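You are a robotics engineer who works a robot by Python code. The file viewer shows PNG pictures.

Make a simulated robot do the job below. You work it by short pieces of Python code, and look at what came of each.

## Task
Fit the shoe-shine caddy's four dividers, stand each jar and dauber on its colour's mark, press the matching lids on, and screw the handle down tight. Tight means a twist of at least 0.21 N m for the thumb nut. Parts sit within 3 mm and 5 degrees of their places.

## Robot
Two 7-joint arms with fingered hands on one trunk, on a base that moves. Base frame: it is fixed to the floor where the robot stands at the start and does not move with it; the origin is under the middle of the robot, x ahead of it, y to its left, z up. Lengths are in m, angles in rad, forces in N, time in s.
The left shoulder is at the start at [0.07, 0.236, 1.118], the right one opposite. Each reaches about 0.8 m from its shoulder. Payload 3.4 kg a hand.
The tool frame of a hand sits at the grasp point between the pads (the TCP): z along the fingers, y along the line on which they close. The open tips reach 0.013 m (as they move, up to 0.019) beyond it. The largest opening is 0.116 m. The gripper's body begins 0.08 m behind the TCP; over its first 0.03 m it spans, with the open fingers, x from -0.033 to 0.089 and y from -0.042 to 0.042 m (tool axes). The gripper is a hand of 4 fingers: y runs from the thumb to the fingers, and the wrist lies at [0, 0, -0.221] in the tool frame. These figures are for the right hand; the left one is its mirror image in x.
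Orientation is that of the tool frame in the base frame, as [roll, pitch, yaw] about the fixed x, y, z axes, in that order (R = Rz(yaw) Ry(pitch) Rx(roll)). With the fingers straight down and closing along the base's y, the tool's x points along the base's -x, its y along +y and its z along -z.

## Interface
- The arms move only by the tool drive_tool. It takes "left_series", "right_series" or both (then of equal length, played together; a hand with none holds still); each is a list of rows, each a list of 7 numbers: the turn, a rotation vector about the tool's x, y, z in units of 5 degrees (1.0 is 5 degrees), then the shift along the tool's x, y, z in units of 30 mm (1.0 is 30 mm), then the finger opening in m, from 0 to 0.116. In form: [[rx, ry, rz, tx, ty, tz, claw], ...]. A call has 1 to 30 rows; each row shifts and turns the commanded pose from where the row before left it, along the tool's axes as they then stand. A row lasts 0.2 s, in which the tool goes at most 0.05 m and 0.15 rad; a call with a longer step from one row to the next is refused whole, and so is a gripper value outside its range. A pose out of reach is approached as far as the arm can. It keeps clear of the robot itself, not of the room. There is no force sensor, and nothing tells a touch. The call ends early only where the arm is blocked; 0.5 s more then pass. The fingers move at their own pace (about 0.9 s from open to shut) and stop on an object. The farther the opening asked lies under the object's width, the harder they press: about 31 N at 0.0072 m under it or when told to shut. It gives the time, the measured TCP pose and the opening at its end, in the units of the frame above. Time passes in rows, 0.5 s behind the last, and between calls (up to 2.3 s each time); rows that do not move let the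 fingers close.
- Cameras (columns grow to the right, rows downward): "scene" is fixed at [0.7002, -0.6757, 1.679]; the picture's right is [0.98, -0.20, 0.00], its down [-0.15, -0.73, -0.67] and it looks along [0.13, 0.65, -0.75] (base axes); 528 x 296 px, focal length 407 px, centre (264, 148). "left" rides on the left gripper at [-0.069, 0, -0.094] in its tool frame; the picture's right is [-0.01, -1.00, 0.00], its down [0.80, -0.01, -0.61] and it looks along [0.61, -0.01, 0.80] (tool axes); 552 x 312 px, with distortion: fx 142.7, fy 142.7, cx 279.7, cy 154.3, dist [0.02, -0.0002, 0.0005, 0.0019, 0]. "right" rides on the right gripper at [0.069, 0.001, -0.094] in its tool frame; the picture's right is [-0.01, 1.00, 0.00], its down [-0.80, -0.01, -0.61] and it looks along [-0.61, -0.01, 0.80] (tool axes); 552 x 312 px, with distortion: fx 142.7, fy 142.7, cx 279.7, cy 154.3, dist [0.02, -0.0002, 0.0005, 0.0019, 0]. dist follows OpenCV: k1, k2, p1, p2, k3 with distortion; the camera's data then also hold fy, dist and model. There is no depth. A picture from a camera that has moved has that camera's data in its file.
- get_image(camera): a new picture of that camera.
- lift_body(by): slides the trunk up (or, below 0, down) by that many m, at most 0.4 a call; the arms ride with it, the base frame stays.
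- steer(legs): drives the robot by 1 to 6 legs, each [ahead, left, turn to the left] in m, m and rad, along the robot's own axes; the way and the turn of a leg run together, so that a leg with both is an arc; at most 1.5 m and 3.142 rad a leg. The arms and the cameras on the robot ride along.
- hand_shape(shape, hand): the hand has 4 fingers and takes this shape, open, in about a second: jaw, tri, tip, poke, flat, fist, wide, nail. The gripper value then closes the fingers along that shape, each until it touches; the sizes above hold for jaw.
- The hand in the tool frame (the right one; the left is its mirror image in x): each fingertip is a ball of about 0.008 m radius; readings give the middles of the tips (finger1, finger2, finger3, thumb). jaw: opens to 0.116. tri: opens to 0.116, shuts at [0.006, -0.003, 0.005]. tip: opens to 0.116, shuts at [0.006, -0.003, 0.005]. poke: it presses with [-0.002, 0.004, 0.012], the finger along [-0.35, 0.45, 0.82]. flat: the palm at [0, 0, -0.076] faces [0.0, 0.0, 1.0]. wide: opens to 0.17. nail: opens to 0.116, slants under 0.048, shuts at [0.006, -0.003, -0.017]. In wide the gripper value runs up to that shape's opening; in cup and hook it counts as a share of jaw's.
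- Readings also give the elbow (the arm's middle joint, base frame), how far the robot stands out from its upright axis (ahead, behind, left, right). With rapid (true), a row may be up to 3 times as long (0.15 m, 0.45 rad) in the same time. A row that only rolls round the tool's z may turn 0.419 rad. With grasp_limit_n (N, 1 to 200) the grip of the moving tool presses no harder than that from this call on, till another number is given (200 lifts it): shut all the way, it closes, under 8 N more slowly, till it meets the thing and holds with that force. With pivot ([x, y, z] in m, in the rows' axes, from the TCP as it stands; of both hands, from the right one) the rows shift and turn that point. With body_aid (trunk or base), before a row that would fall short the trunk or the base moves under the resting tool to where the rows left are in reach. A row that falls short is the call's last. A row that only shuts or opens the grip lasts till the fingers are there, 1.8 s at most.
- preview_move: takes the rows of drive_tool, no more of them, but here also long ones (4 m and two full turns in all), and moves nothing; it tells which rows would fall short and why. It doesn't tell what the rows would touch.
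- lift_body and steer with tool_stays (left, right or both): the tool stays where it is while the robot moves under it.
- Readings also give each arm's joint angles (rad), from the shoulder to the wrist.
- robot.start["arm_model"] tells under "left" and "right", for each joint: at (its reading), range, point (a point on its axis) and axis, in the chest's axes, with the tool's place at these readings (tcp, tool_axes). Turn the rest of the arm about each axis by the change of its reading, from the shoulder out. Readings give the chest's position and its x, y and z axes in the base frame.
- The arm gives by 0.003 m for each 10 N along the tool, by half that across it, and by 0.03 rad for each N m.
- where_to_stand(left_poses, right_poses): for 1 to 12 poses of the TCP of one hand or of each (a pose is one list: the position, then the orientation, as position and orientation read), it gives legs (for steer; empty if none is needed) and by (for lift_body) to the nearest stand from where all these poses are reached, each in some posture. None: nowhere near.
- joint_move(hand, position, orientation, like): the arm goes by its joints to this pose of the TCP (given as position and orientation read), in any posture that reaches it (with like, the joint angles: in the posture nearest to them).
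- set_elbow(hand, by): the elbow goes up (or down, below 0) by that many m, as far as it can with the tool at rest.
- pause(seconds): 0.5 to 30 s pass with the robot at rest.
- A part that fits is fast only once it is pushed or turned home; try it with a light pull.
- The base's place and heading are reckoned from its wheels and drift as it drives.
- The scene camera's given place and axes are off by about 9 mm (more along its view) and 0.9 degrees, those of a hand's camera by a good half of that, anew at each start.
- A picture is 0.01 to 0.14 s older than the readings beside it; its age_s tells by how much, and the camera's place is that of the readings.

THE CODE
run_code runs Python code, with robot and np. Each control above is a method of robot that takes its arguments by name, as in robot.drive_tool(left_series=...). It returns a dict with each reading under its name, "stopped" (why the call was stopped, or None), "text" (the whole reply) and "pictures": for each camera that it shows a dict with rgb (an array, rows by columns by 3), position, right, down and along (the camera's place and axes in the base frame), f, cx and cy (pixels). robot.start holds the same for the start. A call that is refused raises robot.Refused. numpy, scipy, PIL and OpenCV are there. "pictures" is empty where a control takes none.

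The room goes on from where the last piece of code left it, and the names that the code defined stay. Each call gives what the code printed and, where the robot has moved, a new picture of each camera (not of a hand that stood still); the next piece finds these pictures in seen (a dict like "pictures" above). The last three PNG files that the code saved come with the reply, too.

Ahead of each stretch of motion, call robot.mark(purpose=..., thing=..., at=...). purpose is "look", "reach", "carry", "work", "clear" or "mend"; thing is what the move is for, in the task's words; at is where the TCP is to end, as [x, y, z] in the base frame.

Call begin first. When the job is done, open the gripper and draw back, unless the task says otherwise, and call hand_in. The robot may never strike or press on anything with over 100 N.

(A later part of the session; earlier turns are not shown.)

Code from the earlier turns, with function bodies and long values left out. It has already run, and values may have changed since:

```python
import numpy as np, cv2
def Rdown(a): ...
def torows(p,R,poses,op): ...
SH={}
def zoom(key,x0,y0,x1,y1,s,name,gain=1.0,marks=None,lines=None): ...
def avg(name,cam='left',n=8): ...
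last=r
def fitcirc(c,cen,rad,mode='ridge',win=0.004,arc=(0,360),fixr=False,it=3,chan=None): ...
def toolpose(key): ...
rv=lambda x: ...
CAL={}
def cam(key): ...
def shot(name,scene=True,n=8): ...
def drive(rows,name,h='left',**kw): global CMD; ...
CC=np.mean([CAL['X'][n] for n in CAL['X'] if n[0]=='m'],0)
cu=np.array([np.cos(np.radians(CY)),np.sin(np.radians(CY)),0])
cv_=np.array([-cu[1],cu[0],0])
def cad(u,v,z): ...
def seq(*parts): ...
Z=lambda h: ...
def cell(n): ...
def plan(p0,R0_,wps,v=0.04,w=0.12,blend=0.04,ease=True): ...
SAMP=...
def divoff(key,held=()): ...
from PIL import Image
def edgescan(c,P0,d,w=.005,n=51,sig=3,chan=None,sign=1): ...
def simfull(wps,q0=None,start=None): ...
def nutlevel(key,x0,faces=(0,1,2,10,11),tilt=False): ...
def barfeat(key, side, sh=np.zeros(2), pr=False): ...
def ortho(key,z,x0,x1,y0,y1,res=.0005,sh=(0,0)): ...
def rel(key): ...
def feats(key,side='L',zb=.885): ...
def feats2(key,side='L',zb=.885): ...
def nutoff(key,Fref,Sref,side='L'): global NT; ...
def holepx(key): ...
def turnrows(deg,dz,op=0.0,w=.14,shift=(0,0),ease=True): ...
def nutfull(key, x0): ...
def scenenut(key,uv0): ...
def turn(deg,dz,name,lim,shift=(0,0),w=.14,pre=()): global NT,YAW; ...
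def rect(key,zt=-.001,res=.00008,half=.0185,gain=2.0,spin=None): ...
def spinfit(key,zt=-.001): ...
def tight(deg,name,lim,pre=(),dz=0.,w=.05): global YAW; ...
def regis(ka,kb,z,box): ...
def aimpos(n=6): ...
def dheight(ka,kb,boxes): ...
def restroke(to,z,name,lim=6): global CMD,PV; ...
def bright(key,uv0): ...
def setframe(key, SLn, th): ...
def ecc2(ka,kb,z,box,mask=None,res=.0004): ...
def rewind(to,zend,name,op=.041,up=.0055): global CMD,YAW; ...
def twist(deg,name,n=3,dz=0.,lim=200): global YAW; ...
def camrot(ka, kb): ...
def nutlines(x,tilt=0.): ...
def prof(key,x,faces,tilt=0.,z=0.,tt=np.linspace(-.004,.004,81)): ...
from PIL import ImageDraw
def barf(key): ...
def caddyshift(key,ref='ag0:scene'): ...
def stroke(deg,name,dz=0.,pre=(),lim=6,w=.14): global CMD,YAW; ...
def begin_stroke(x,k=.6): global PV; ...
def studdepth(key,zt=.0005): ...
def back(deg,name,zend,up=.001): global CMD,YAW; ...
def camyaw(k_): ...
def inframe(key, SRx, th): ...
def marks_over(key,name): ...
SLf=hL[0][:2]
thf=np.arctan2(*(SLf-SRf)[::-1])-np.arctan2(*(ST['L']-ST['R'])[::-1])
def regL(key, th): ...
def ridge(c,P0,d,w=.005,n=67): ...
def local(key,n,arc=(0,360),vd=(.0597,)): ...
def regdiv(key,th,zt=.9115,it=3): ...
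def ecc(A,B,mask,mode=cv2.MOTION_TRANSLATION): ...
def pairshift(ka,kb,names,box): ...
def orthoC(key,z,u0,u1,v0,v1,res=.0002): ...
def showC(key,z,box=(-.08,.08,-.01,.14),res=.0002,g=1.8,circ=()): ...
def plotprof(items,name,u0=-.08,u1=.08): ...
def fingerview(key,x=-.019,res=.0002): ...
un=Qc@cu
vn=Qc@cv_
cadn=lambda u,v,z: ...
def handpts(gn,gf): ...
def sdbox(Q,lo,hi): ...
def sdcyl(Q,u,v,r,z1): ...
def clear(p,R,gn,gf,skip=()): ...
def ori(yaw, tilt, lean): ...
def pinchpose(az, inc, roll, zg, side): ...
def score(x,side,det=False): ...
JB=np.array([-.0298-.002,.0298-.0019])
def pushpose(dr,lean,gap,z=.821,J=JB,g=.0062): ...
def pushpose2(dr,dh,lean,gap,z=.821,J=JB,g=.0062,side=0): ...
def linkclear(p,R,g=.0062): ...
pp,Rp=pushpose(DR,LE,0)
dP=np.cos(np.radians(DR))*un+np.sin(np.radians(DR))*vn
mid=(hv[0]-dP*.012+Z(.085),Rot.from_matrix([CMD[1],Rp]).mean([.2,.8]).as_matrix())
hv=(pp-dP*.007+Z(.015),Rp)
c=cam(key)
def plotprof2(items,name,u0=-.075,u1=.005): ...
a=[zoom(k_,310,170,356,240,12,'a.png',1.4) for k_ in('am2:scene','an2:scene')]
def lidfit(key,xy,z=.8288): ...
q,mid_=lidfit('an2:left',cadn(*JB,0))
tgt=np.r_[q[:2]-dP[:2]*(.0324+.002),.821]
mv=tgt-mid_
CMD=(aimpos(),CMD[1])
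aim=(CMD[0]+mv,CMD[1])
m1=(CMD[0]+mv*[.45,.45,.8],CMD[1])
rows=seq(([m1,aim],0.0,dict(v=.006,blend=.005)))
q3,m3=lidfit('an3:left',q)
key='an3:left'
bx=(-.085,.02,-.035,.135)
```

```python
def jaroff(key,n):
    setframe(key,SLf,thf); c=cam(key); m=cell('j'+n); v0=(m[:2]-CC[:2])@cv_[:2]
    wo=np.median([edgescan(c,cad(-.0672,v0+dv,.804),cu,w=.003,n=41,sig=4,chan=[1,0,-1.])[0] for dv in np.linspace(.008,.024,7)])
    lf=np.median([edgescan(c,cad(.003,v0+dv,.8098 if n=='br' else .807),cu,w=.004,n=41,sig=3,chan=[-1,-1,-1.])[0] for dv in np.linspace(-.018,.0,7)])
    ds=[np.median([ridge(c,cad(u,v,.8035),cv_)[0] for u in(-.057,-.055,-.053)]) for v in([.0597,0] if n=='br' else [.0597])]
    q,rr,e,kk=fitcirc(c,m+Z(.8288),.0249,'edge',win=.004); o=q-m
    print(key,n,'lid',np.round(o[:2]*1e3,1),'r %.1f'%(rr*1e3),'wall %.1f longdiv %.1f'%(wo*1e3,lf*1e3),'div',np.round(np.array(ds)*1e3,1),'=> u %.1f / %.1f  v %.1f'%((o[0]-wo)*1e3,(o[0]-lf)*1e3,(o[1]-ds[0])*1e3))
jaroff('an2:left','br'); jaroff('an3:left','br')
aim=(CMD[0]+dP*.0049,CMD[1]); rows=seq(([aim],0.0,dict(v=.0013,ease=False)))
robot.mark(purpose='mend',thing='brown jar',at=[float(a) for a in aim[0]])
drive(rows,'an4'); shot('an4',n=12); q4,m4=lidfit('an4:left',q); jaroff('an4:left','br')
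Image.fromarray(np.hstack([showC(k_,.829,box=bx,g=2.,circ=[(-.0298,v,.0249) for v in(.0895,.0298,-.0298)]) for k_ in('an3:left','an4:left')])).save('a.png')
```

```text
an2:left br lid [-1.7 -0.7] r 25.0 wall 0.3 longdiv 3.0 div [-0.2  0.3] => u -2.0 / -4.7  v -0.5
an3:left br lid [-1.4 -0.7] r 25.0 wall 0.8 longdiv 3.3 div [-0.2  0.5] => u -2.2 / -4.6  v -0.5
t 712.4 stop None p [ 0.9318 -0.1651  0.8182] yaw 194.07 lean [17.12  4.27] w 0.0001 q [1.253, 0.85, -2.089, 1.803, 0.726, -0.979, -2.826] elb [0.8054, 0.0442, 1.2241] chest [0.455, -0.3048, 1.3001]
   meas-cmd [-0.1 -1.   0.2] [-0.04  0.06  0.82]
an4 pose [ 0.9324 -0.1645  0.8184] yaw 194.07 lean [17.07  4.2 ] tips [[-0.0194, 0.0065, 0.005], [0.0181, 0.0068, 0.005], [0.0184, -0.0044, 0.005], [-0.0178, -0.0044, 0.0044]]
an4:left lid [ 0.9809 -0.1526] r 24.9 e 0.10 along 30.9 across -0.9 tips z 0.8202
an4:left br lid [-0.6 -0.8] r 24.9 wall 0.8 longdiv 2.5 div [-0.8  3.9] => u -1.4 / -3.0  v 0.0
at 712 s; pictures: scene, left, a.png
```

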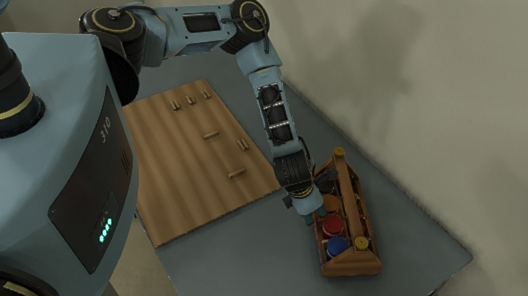

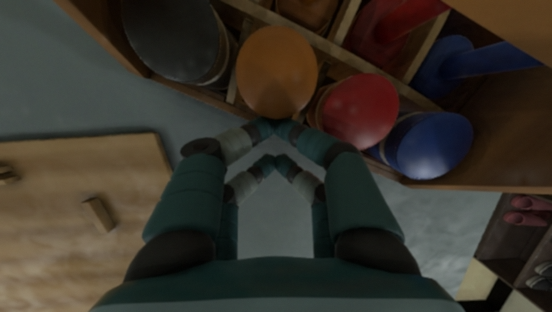

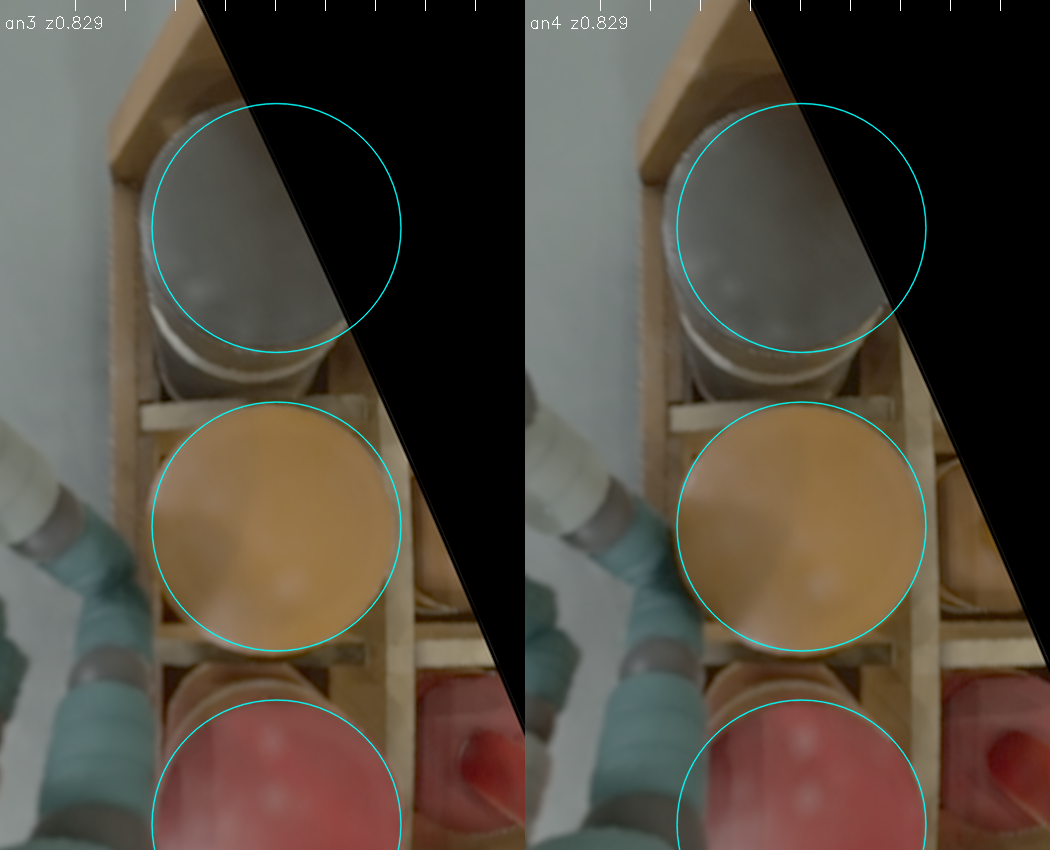

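```python
p4,R4=toolpose('an4:left'); qk=q3+vn*(.0597-.0006)-un*.0005
tgt=np.r_[qk[:2]-dP[:2]*(.0309+.004),.821]; mv=tgt-m4; print(np.round(mv*1e3,1))
CMD=(aimpos(),CMD[1]); e4=p4-CMD[0]; aim=(CMD[0]+mv,CMD[1])
wps=[(CMD[0]-dP*.011+Z(.004),CMD[1]),(CMD[0]-dP*.012+vn*.012+Z(.014),CMD[1]),(aim[0]-dP*.005+Z(.011),CMD[1]),aim]
ps=plan(*CMD,wps,v=.012,blend=.012)
for p,R in ps: o=clear(p+e4,R4,.0062,.0062); print(np.round(p,3),{k_:v for k_,v in o.items() if v<12})
print({k_:v for k_,v in clear(aim[0]+e4+dP*.007,R4,.0062,.0062).items() if v<25})
rows=torows(*CMD,ps,0.); print(len(rows),robot.preview_move(left_series=rows+torows(*aim,[(aim[0]+dP*.007,aim[1])],0.))['text'][:200]); simfull(wps)
```

```text
[ 4.1 57.   0.8]
[ 0.926 -0.165  0.82 ] {'rim': 7.4, 'jbr': 2.3, 'jred': 7.0}
[ 0.921 -0.161  0.827] {'jbr': 5.8}
[ 0.922 -0.152  0.831] {'jbr': 3.6}
[ 0.924 -0.142  0.832] {'jbr': 2.7}
[ 0.926 -0.131  0.831] {'jbr': 4.4}
[ 0.928 -0.121  0.831] {'jbr': 7.7}
[ 0.93  -0.113  0.83 ] {'jblk': 8.7, 'jbr': 11.0}
[ 0.932 -0.108  0.827] {'jblk': 5.6, 'jbr': 10.5}
[ 0.934 -0.107  0.823] {'rim': 9.8, 'jblk': 3.7, 'jbr': 7.7}
[ 0.935 -0.107  0.82 ] {'rim': 7.3, 'jblk': 2.6, 'jbr': 5.8}
[ 0.936 -0.107  0.819] {'rim': 6.1, 'jblk': 2.0, 'jbr': 5.0}
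{'gable': 22.6, 'bar': 21.7, 'nut': 20.3, 'rim': 6.1, 'jblk': -4.9, 'jbr': 2.8}
11 every row is in reach
left fingertips at the last pose, as now bent (base frame): [[0.959, -0.094, 0.82], [0.924, -0.103, 0.808], [0.927, -0.113, 0.808], [0.961, -0.105, 0.82]]
    [ 0.92 -0.17  0.82] 193 [ 1.26  0.86 -2.09  1.84  0.71 -1.   -2.81] e 0.0000 step 0.04
    [ 0.92 -0.15  0.83] 193 [ 1.28  0.91 -2.1   1.88  0.71 -1.   -2.84] e 0.0000 step 0.05
    [ 0.93 -0.11  0.83] 193 [ 1.3   1.03 -2.13  1.88  0.71 -0.91 -2.93] e 0.0000 step 0.05
    [ 0.94 -0.11  0.82] 193 [ 1.28  1.   -2.13  1.82  0.71 -0.88 -2.93] e 0.0000 step 0.05
at 712 s; pictures: scene
```

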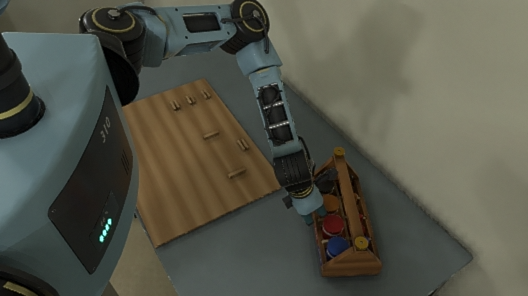

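```python
wps=[(CMD[0]-dP*.012+Z(.004),CMD[1]),(CMD[0]-dP*.015+vn*.012+Z(.015),CMD[1]),(aim[0]-dP*.006+Z(.012),CMD[1]),aim]
rows=seq((wps,0.,dict(v=.012,blend=.012))); assert 'every row' in robot.preview_move(left_series=rows)['text']
robot.mark(purpose='mend',thing='black jar',at=[float(a) for a in aim[0]])
drive(rows,'an5'); shot('an5',n=16); q5,m5=lidfit('an5:left',qk); jaroff('an5:left','blk'); jaroff('an5:left','br')
key='an5:left'
Image.fromarray(np.hstack([showC(key,.7726,box=bx,g=2.),showC(key,.804,box=bx,g=2.),showC(key,.829,box=bx,g=2.,circ=[(-.0298,v,.0249) for v in(.0895,.0298,-.0298)])])).save('a.png')
```

```text
t 715.0 stop None p [ 0.9348 -0.1081  0.8209] yaw 194.07 lean [17.08  4.19] w 0.0001 q [1.274, 1.018, -2.124, 1.845, 0.702, -0.895, -2.916] elb [0.7805, 0.0836, 1.2369] chest [0.4552, -0.3045, 1.3001]
   meas-cmd [-0.7 -1.   2. ] [-0.11  0.1   0.8 ]
an5 pose [ 0.9346 -0.1079  0.8214] yaw 194.03 lean [17.04  4.17] tips [[-0.0194, 0.0065, 0.005], [0.0181, 0.0068, 0.005], [0.0184, -0.0044, 0.005], [-0.0182, -0.0034, 0.0041]]
an5:left lid [ 0.9884 -0.0935] r 25.1 e 0.21 along 36.8 across -0.2 tips z 0.8232
an5:left blk lid [-2.  -0.9] r 25.1 wall 0.3 longdiv 1.7 div [-0.] => u -2.4 / -3.7  v -0.9
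an5:left br lid [ 0.4 -0.3] r 27.3 wall 1.4 longdiv 3.6 div [-0.   0.8] => u -1.0 / -3.3  v -0.3
at 715 s; pictures: scene, left, a.png
```

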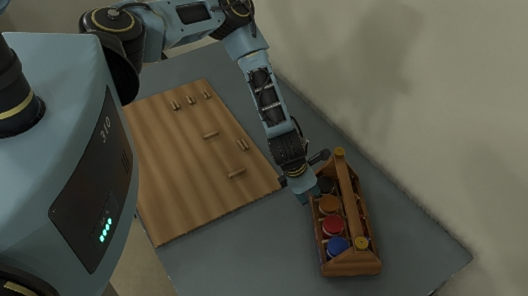

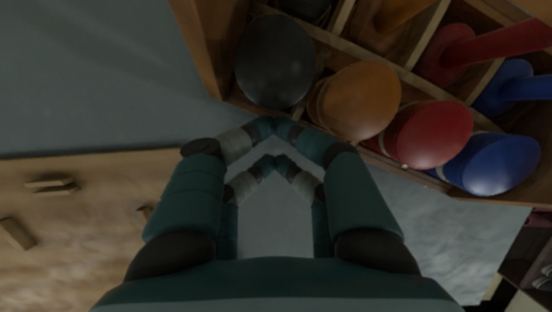

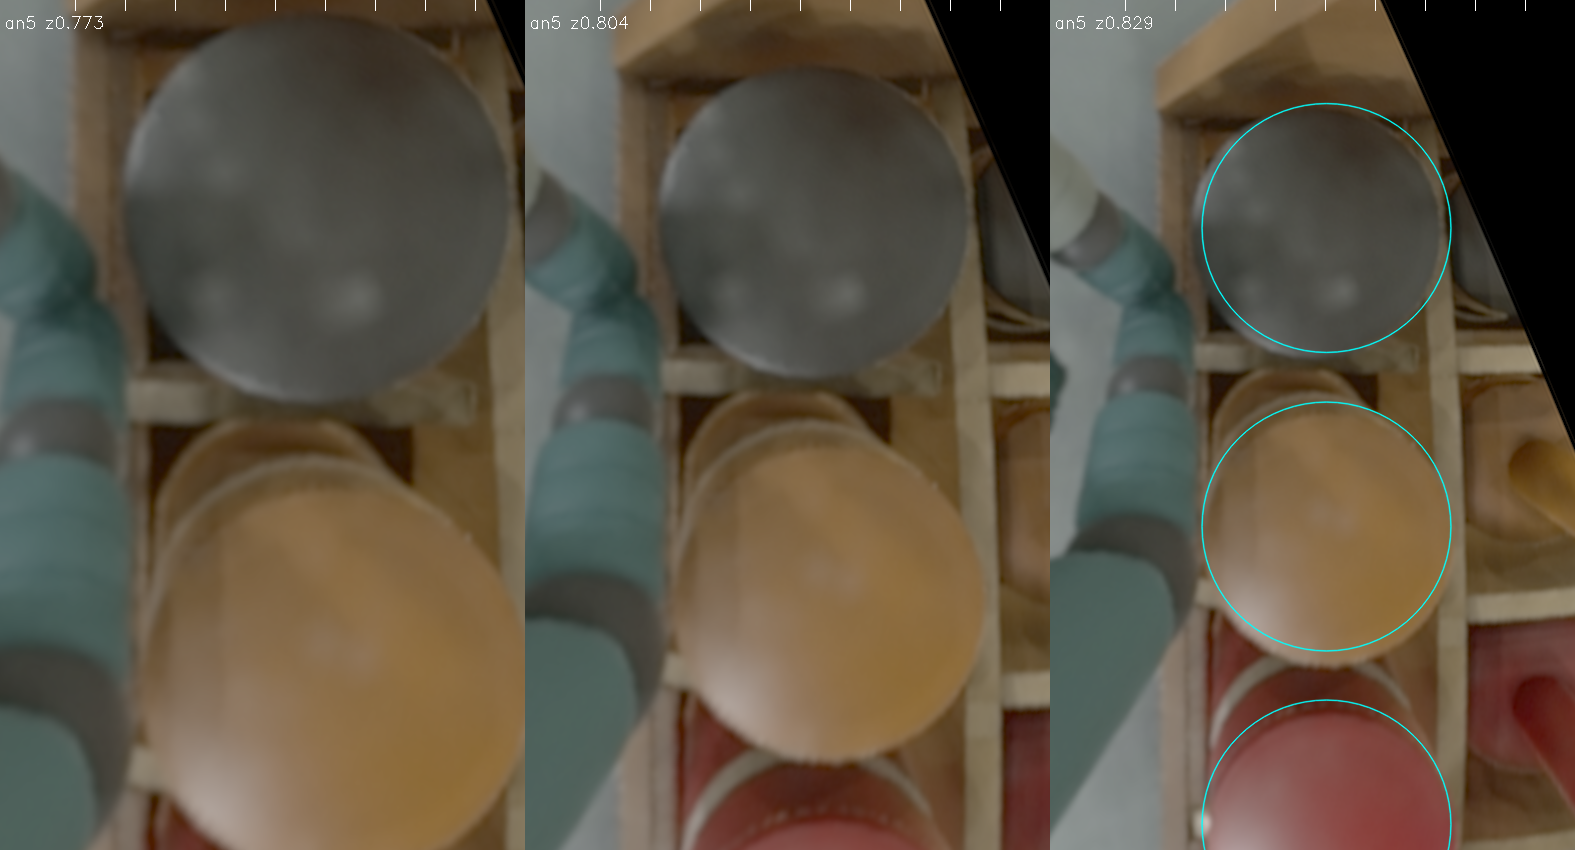

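```python
aim=(CMD[0]+dP*.0076+Z(-.0015),CMD[1]); rows=torows(*CMD,[(CMD[0]+dP*s+Z(z),CMD[1]) for s,z in((.002,-.0008),(.004,-.0015),(.0054,-.0015),(.0065,-.0015),(.0076,-.0015))],0.)
robot.mark(purpose='mend',thing='black jar',at=[float(a) for a in aim[0]])
drive(rows,'an6'); shot('an6',n=16); q6,m6=lidfit('an6:left',qk); jaroff('an6:left','blk')
Image.fromarray(np.hstack([showC(k_,.829,box=bx,g=2.,circ=[(-.0298,v,.0249) for v in(.0895,.0298,-.0298)]) for k_ in('an5:left','an6:left')])).save('a.png')
```

```text
t 716.5 stop None p [ 0.9409 -0.106   0.8176] yaw 194.07 lean [17.13  4.2 ] w 0.0001 q [1.274, 1.009, -2.122, 1.815, 0.719, -0.88, -2.936] elb [0.7792, 0.0827, 1.2374] chest [0.4551, -0.3045, 1.3001]
   meas-cmd [-2.  -0.7  0.2] [-0.1   0.04  0.8 ]
an6 pose [ 0.9419 -0.1053  0.8181] yaw 194.11 lean [17.12  4.19] tips [[-0.0187, 0.0083, 0.0049], [0.0181, 0.0068, 0.005], [0.0184, -0.0044, 0.005], [-0.0181, -0.0045, 0.0044]]
an6:left lid [ 0.9906 -0.0925] r 24.9 e 0.17 along 31.5 across -0.9 tips z 0.8200
an6:left blk lid [0.1 0.4] r 24.9 wall 1.2 longdiv 1.4 div [3.9] => u -1.2 / -1.3  v -3.4
at 717 s; pictures: scene, left, a.png
```

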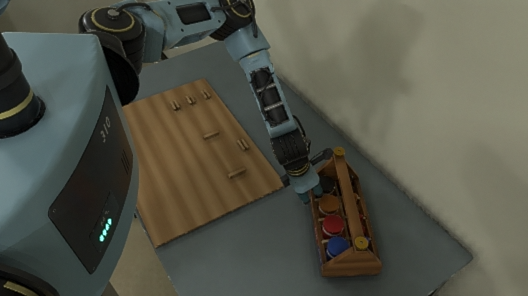

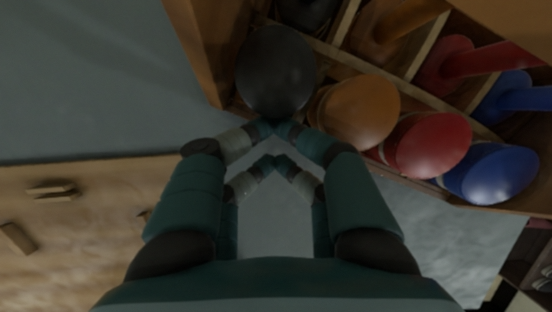

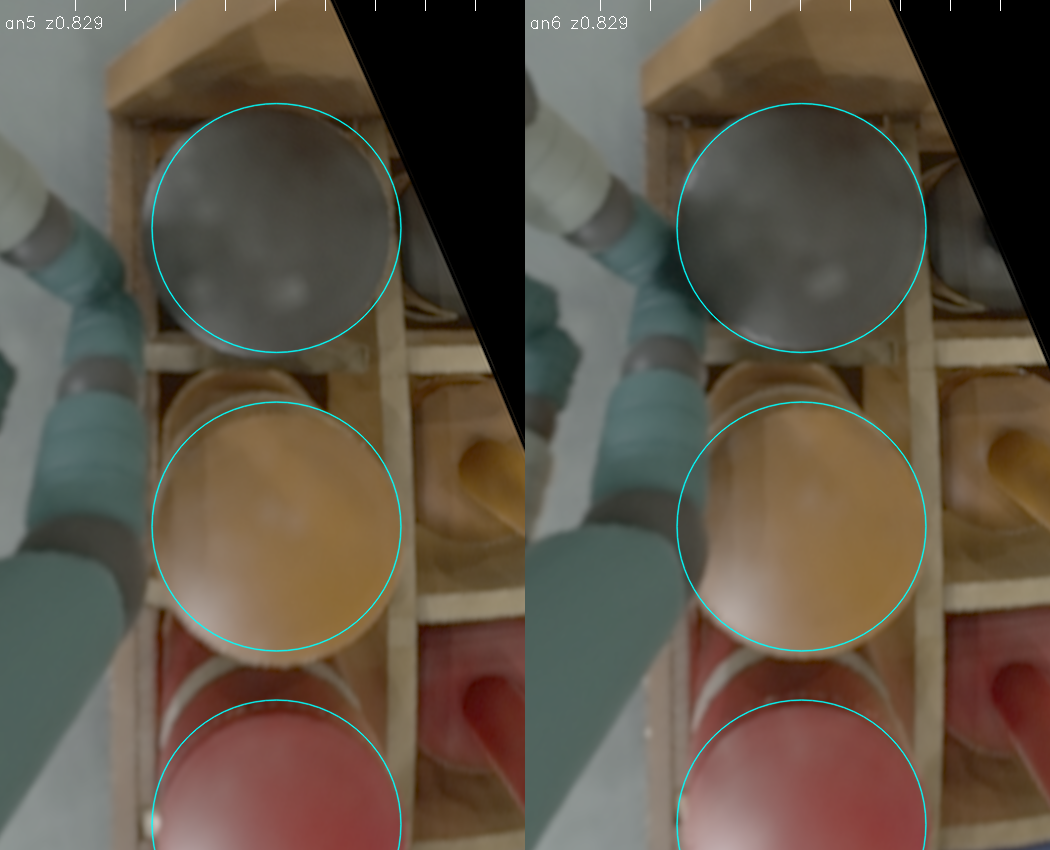

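```python
wps=[(CMD[0]-dP*.011+Z(.005),CMD[1]),(CMD[0]-dP*.008-vn*.012+Z(.05),CMD[1])]
ps=plan(*CMD,wps,v=.014,blend=.012); p6,R6=toolpose('an6:left')
print([min(clear(p+p6-CMD[0],R6,.0062,.0062).values()) for p,R in ps])
rows=torows(*CMD,ps,0.); t_=robot.preview_move(left_series=rows)['text']; assert 'every row' in t_,t_
robot.mark(purpose='clear',thing='black jar',at=[float(a) for a in wps[-1][0]])
drive(rows,'an7'); shot('an7',n=24); jaroff('an7:left','blk'); jaroff('an7:left','br')
key='an7:left'; print(np.round([(cam(key)['position']-CC)@cu,(cam(key)['position']-CC)@cv_,cam(key)['position'][2]],4))
Image.fromarray(np.hstack([showC(key,.7726,box=bx,g=2.),showC(key,.804,box=bx,g=2.),showC(key,.829,box=bx,g=2.,circ=[(-.0298,v,.0249) for v in(.0895,.0298,-.0298)])])).save('a.png')
plotprof2([(key,.828,.086,.092),(key,.804,.086,.092),(key,.828,.026,.032),(key,.804,.018,.024),(key,.828,-.033,-.027),(key,.804,-.05,-.044)],'b.png')
```

```text
[2.8, 7.8, 14.1, 24.3, 31.6, 35.1]
t 718.2 stop None p [ 0.9335 -0.1201  0.8687] yaw 194.07 lean [17.07  4.25] w 0.0001 q [1.367, 1.084, -2.091, 1.986, 0.771, -1.012, -2.96] elb [0.7744, 0.095, 1.256] chest [0.4551, -0.3046, 1.3001]
   meas-cmd [ 0.2 -1.1  1.3] [-0.05  0.11  0.82]
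an7 pose [ 0.933  -0.1198  0.8684] yaw 194.06 lean [17.02  4.24] tips [[-0.0189, 0.0066, 0.0046], [0.0181, 0.0068, 0.005], [0.0189, -0.0032, 0.0043], [-0.0182, -0.0027, 0.0039]]
an7:left blk lid [-0.5 -0.1] r 25.1 wall 0.3 longdiv 1.6 div [0.1] => u -0.8 / -2.1  v -0.2
an7:left br lid [ 0.3 -1.4] r 25.1 wall -1.9 longdiv 3.0 div [0.1 0.6] => u 2.2 / -2.7  v -1.5
[-0.0496  0.0673  0.9771]
at 718 s; pictures: scene, left, a.png, b.png
```

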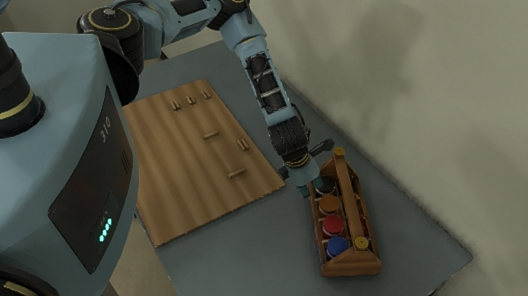

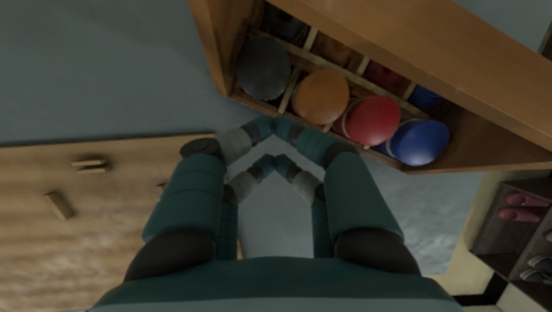

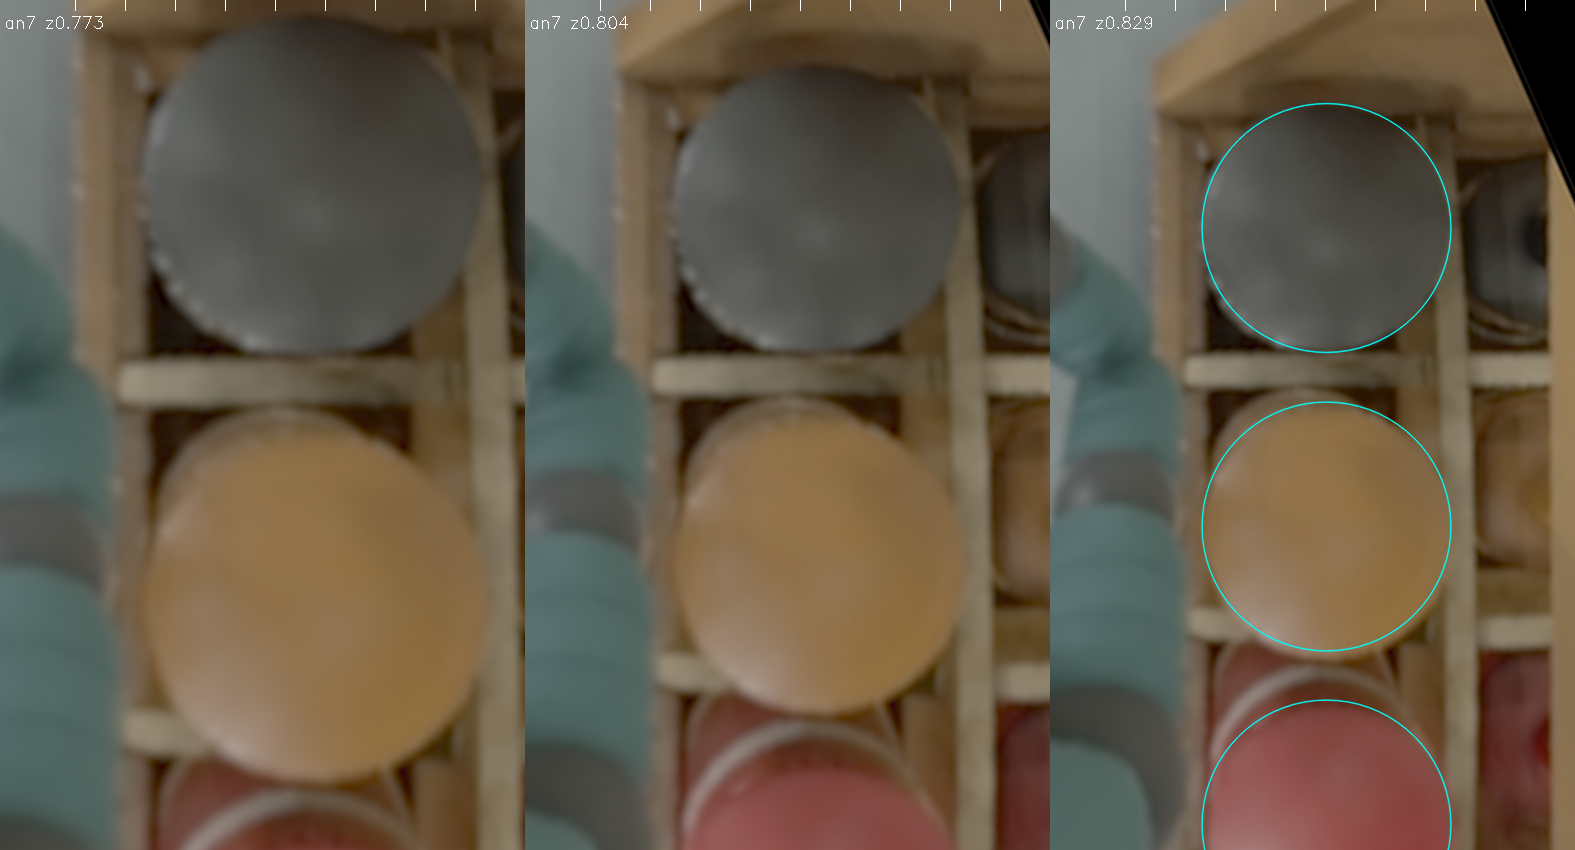

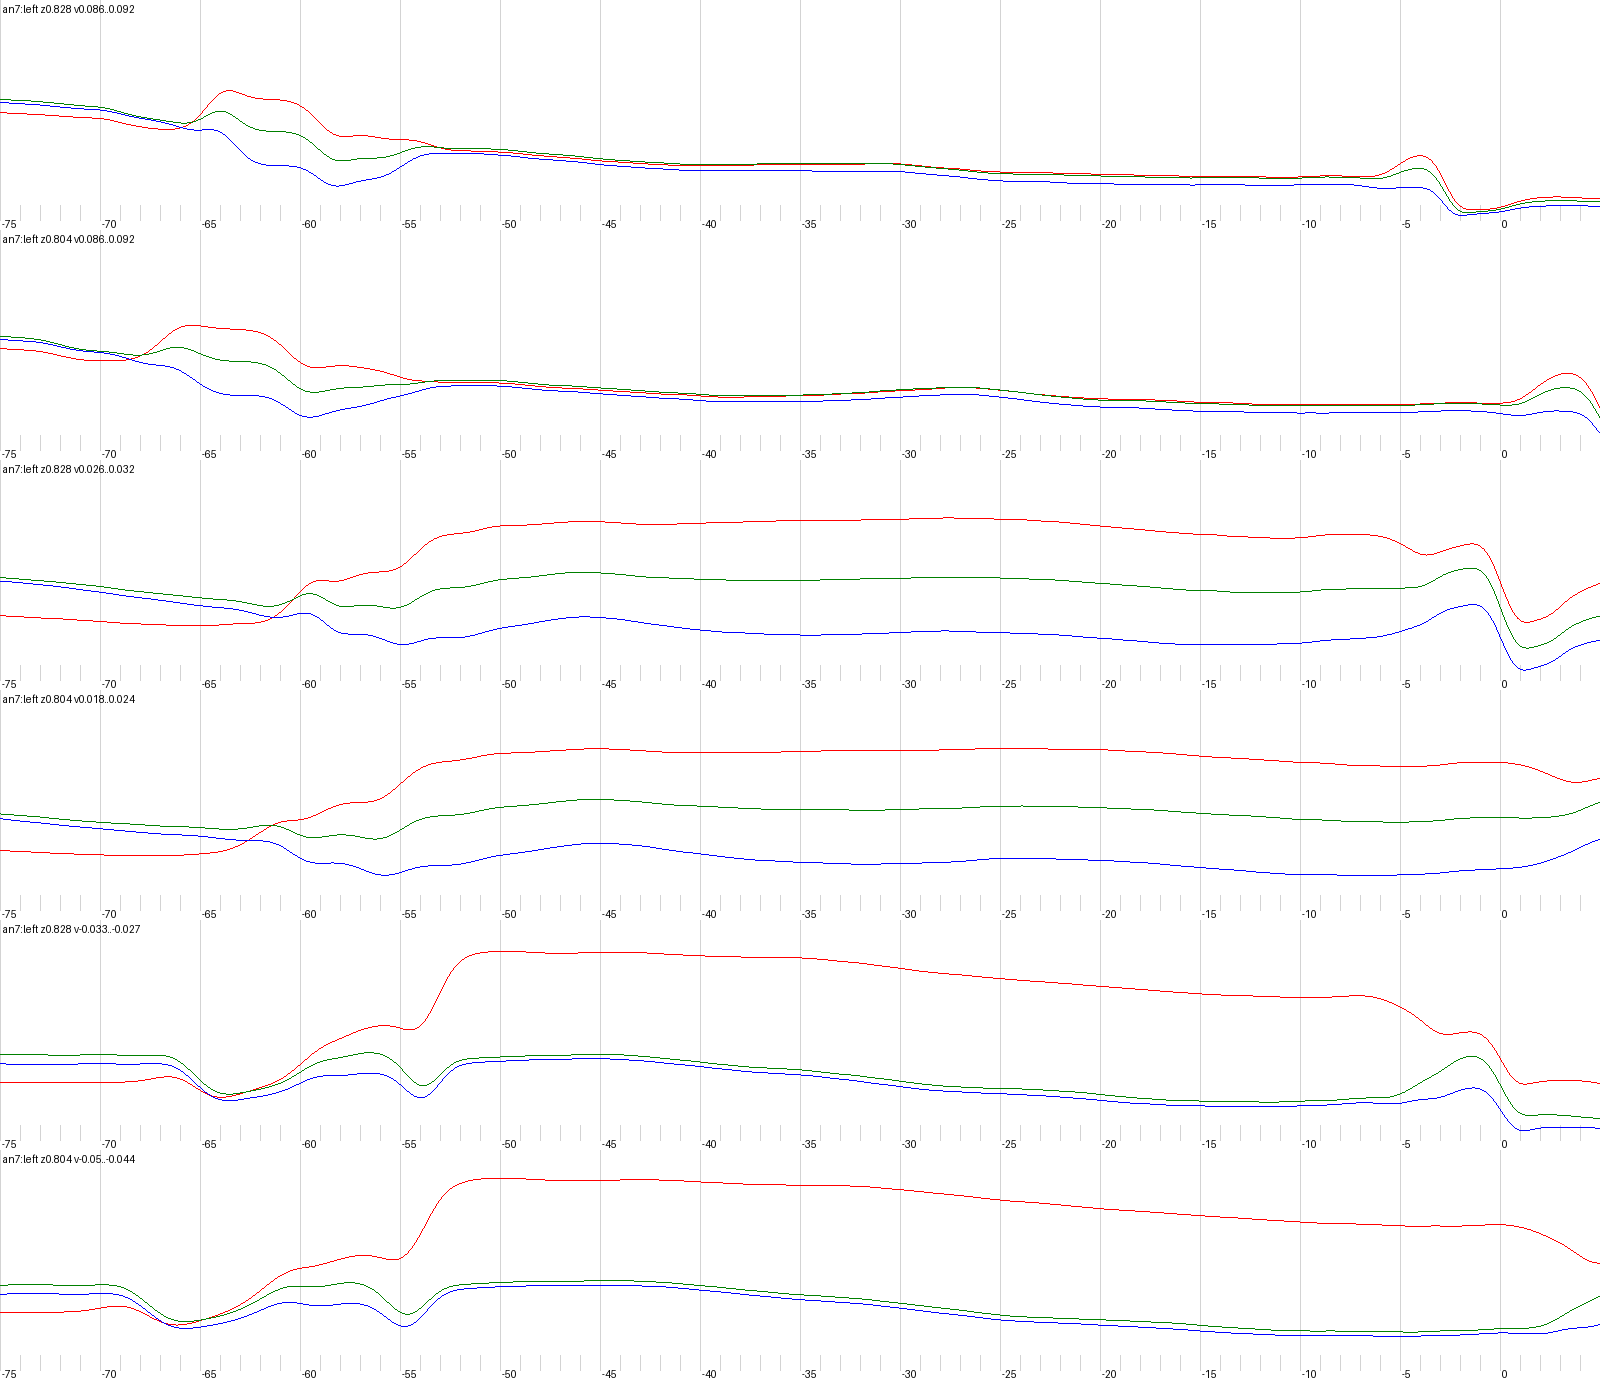

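```python
CMD=(aimpos(),CMD[1]); wps=[(np.array([.82,-.01,.98]),rv(-vn*np.radians(10))@Rdown(225))]
rows=seq((wps,.116,dict(v=.035,w=.12))); rows[0][6]=0.02
t_=robot.preview_move(left_series=rows)['text']; print(len(rows),t_[:200]); simfull(wps)
print([min(clear(p,R,g,g).values()) for (p,R),g in zip(plan(*CMD,wps,v=.035,w=.12),[.018,.03,.045,.06]+[.066]*10)])
assert 'every row' in t_
robot.mark(purpose='clear',thing='caddy',at=[float(a) for a in wps[-1][0]])
drive(rows,'ao1',grasp_limit_n=200); shot('ao1'); avg('ao2','scene',16)
a=[zoom(k_,295,140,395,290,7,'a.png',1.4) for k_ in('am2:scene','ao2:scene')]; Image.fromarray(np.hstack(a)).save('a.png'); print(last['left_fingertips'])
```

```text
9 every row is in reach
left fingertips at the last pose, as now bent (base frame): [[0.828, 0.007, 0.976], [0.801, -0.02, 0.972], [0.809, -0.028, 0.975], [0.834, 0.0, 0.978]]
    [ 0.82 -0.01  0.98] 225 [ 0.88  1.94 -1.42  2.47  1.16 -0.95 -2.98] e 0.0002 step 0.21
[46.0, 63.4, 80.1, 97.3, 112.7, 125.3, 135.3, 141.8, 145.0]
t 720.5 stop None p [ 0.8183 -0.0095  0.9805] yaw 226.39 lean [ 9.8  -1.44] w 0.1159 q [1.136, 1.951, -1.656, 2.485, 1.133, -1.018, -3.009] elb [0.574, 0.1813, 1.3302] chest [0.4545, -0.3037, 1.3013]
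   meas-cmd [-1.7  0.5  0.5] [-0.09  0.06  0.97]
ao1 pose [ 0.8186 -0.0096  0.981 ] yaw 226.36 lean [ 9.83 -1.46] tips [[-0.019, 0.0655, 0.0055], [0.0199, 0.0664, 0.0051], [0.0194, -0.066, 0.0044], [-0.0185, -0.0663, 0.0047]]
[[-0.019, 0.0655, 0.0055], [0.0199, 0.0664, 0.0051], [0.0194, -0.066, 0.0044], [-0.0185, -0.0663, 0.0047]]
at 720 s; pictures: scene, left, a.png
```

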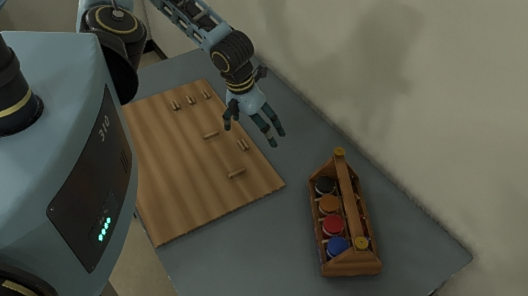

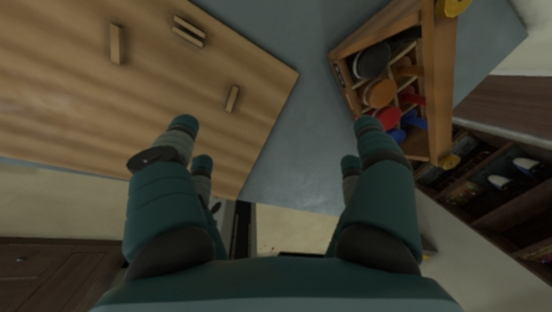

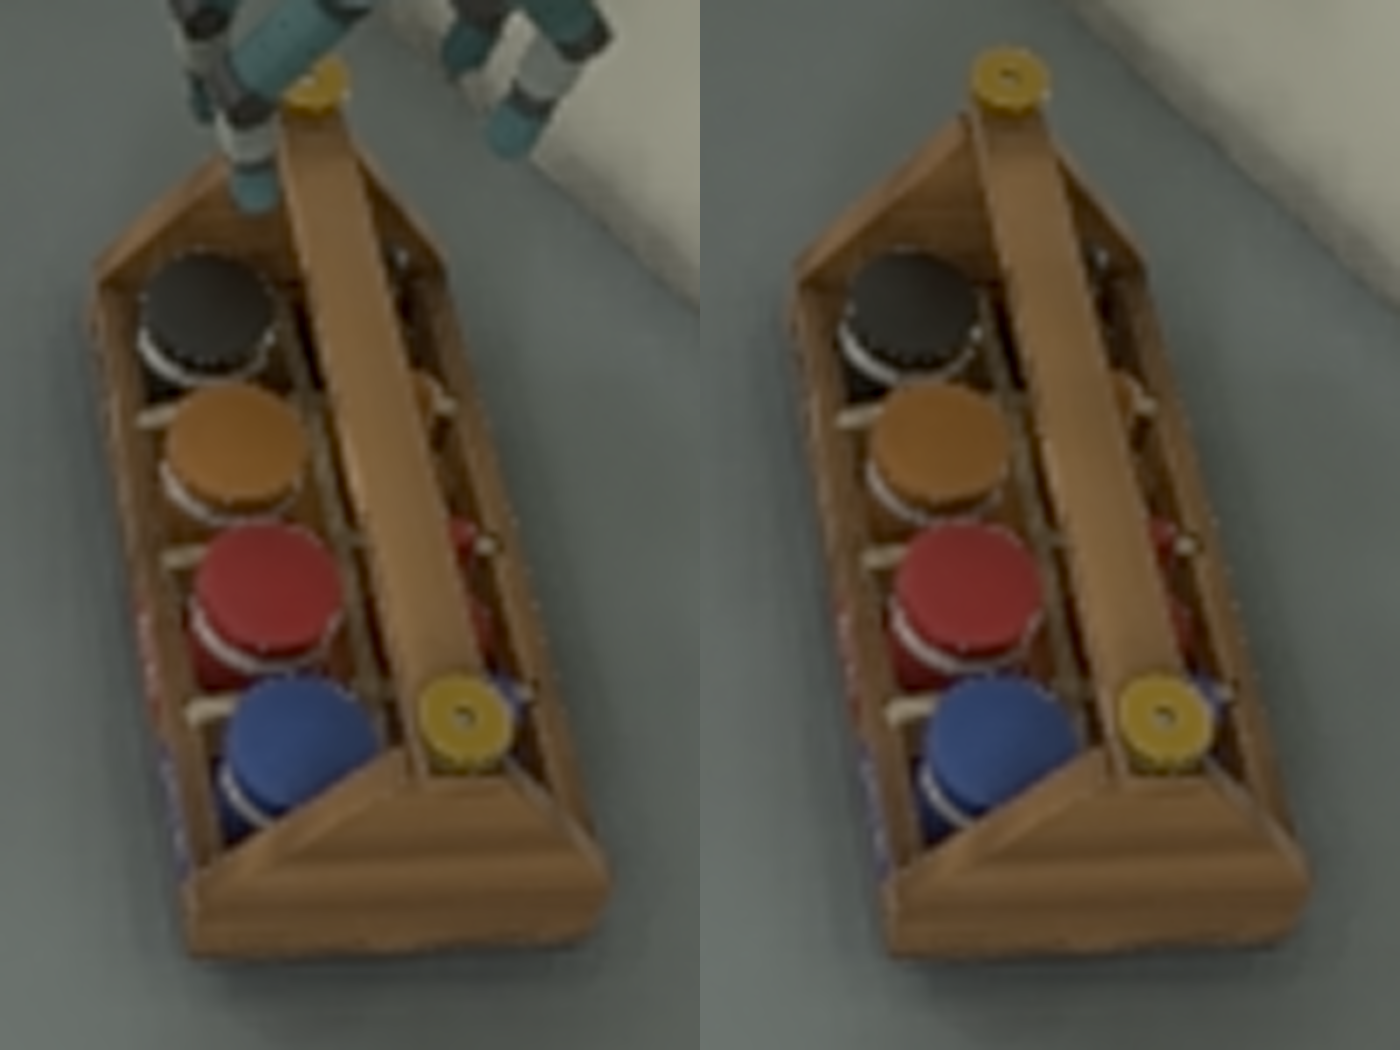

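Request:
hand_in()

```text
Handed in.
```

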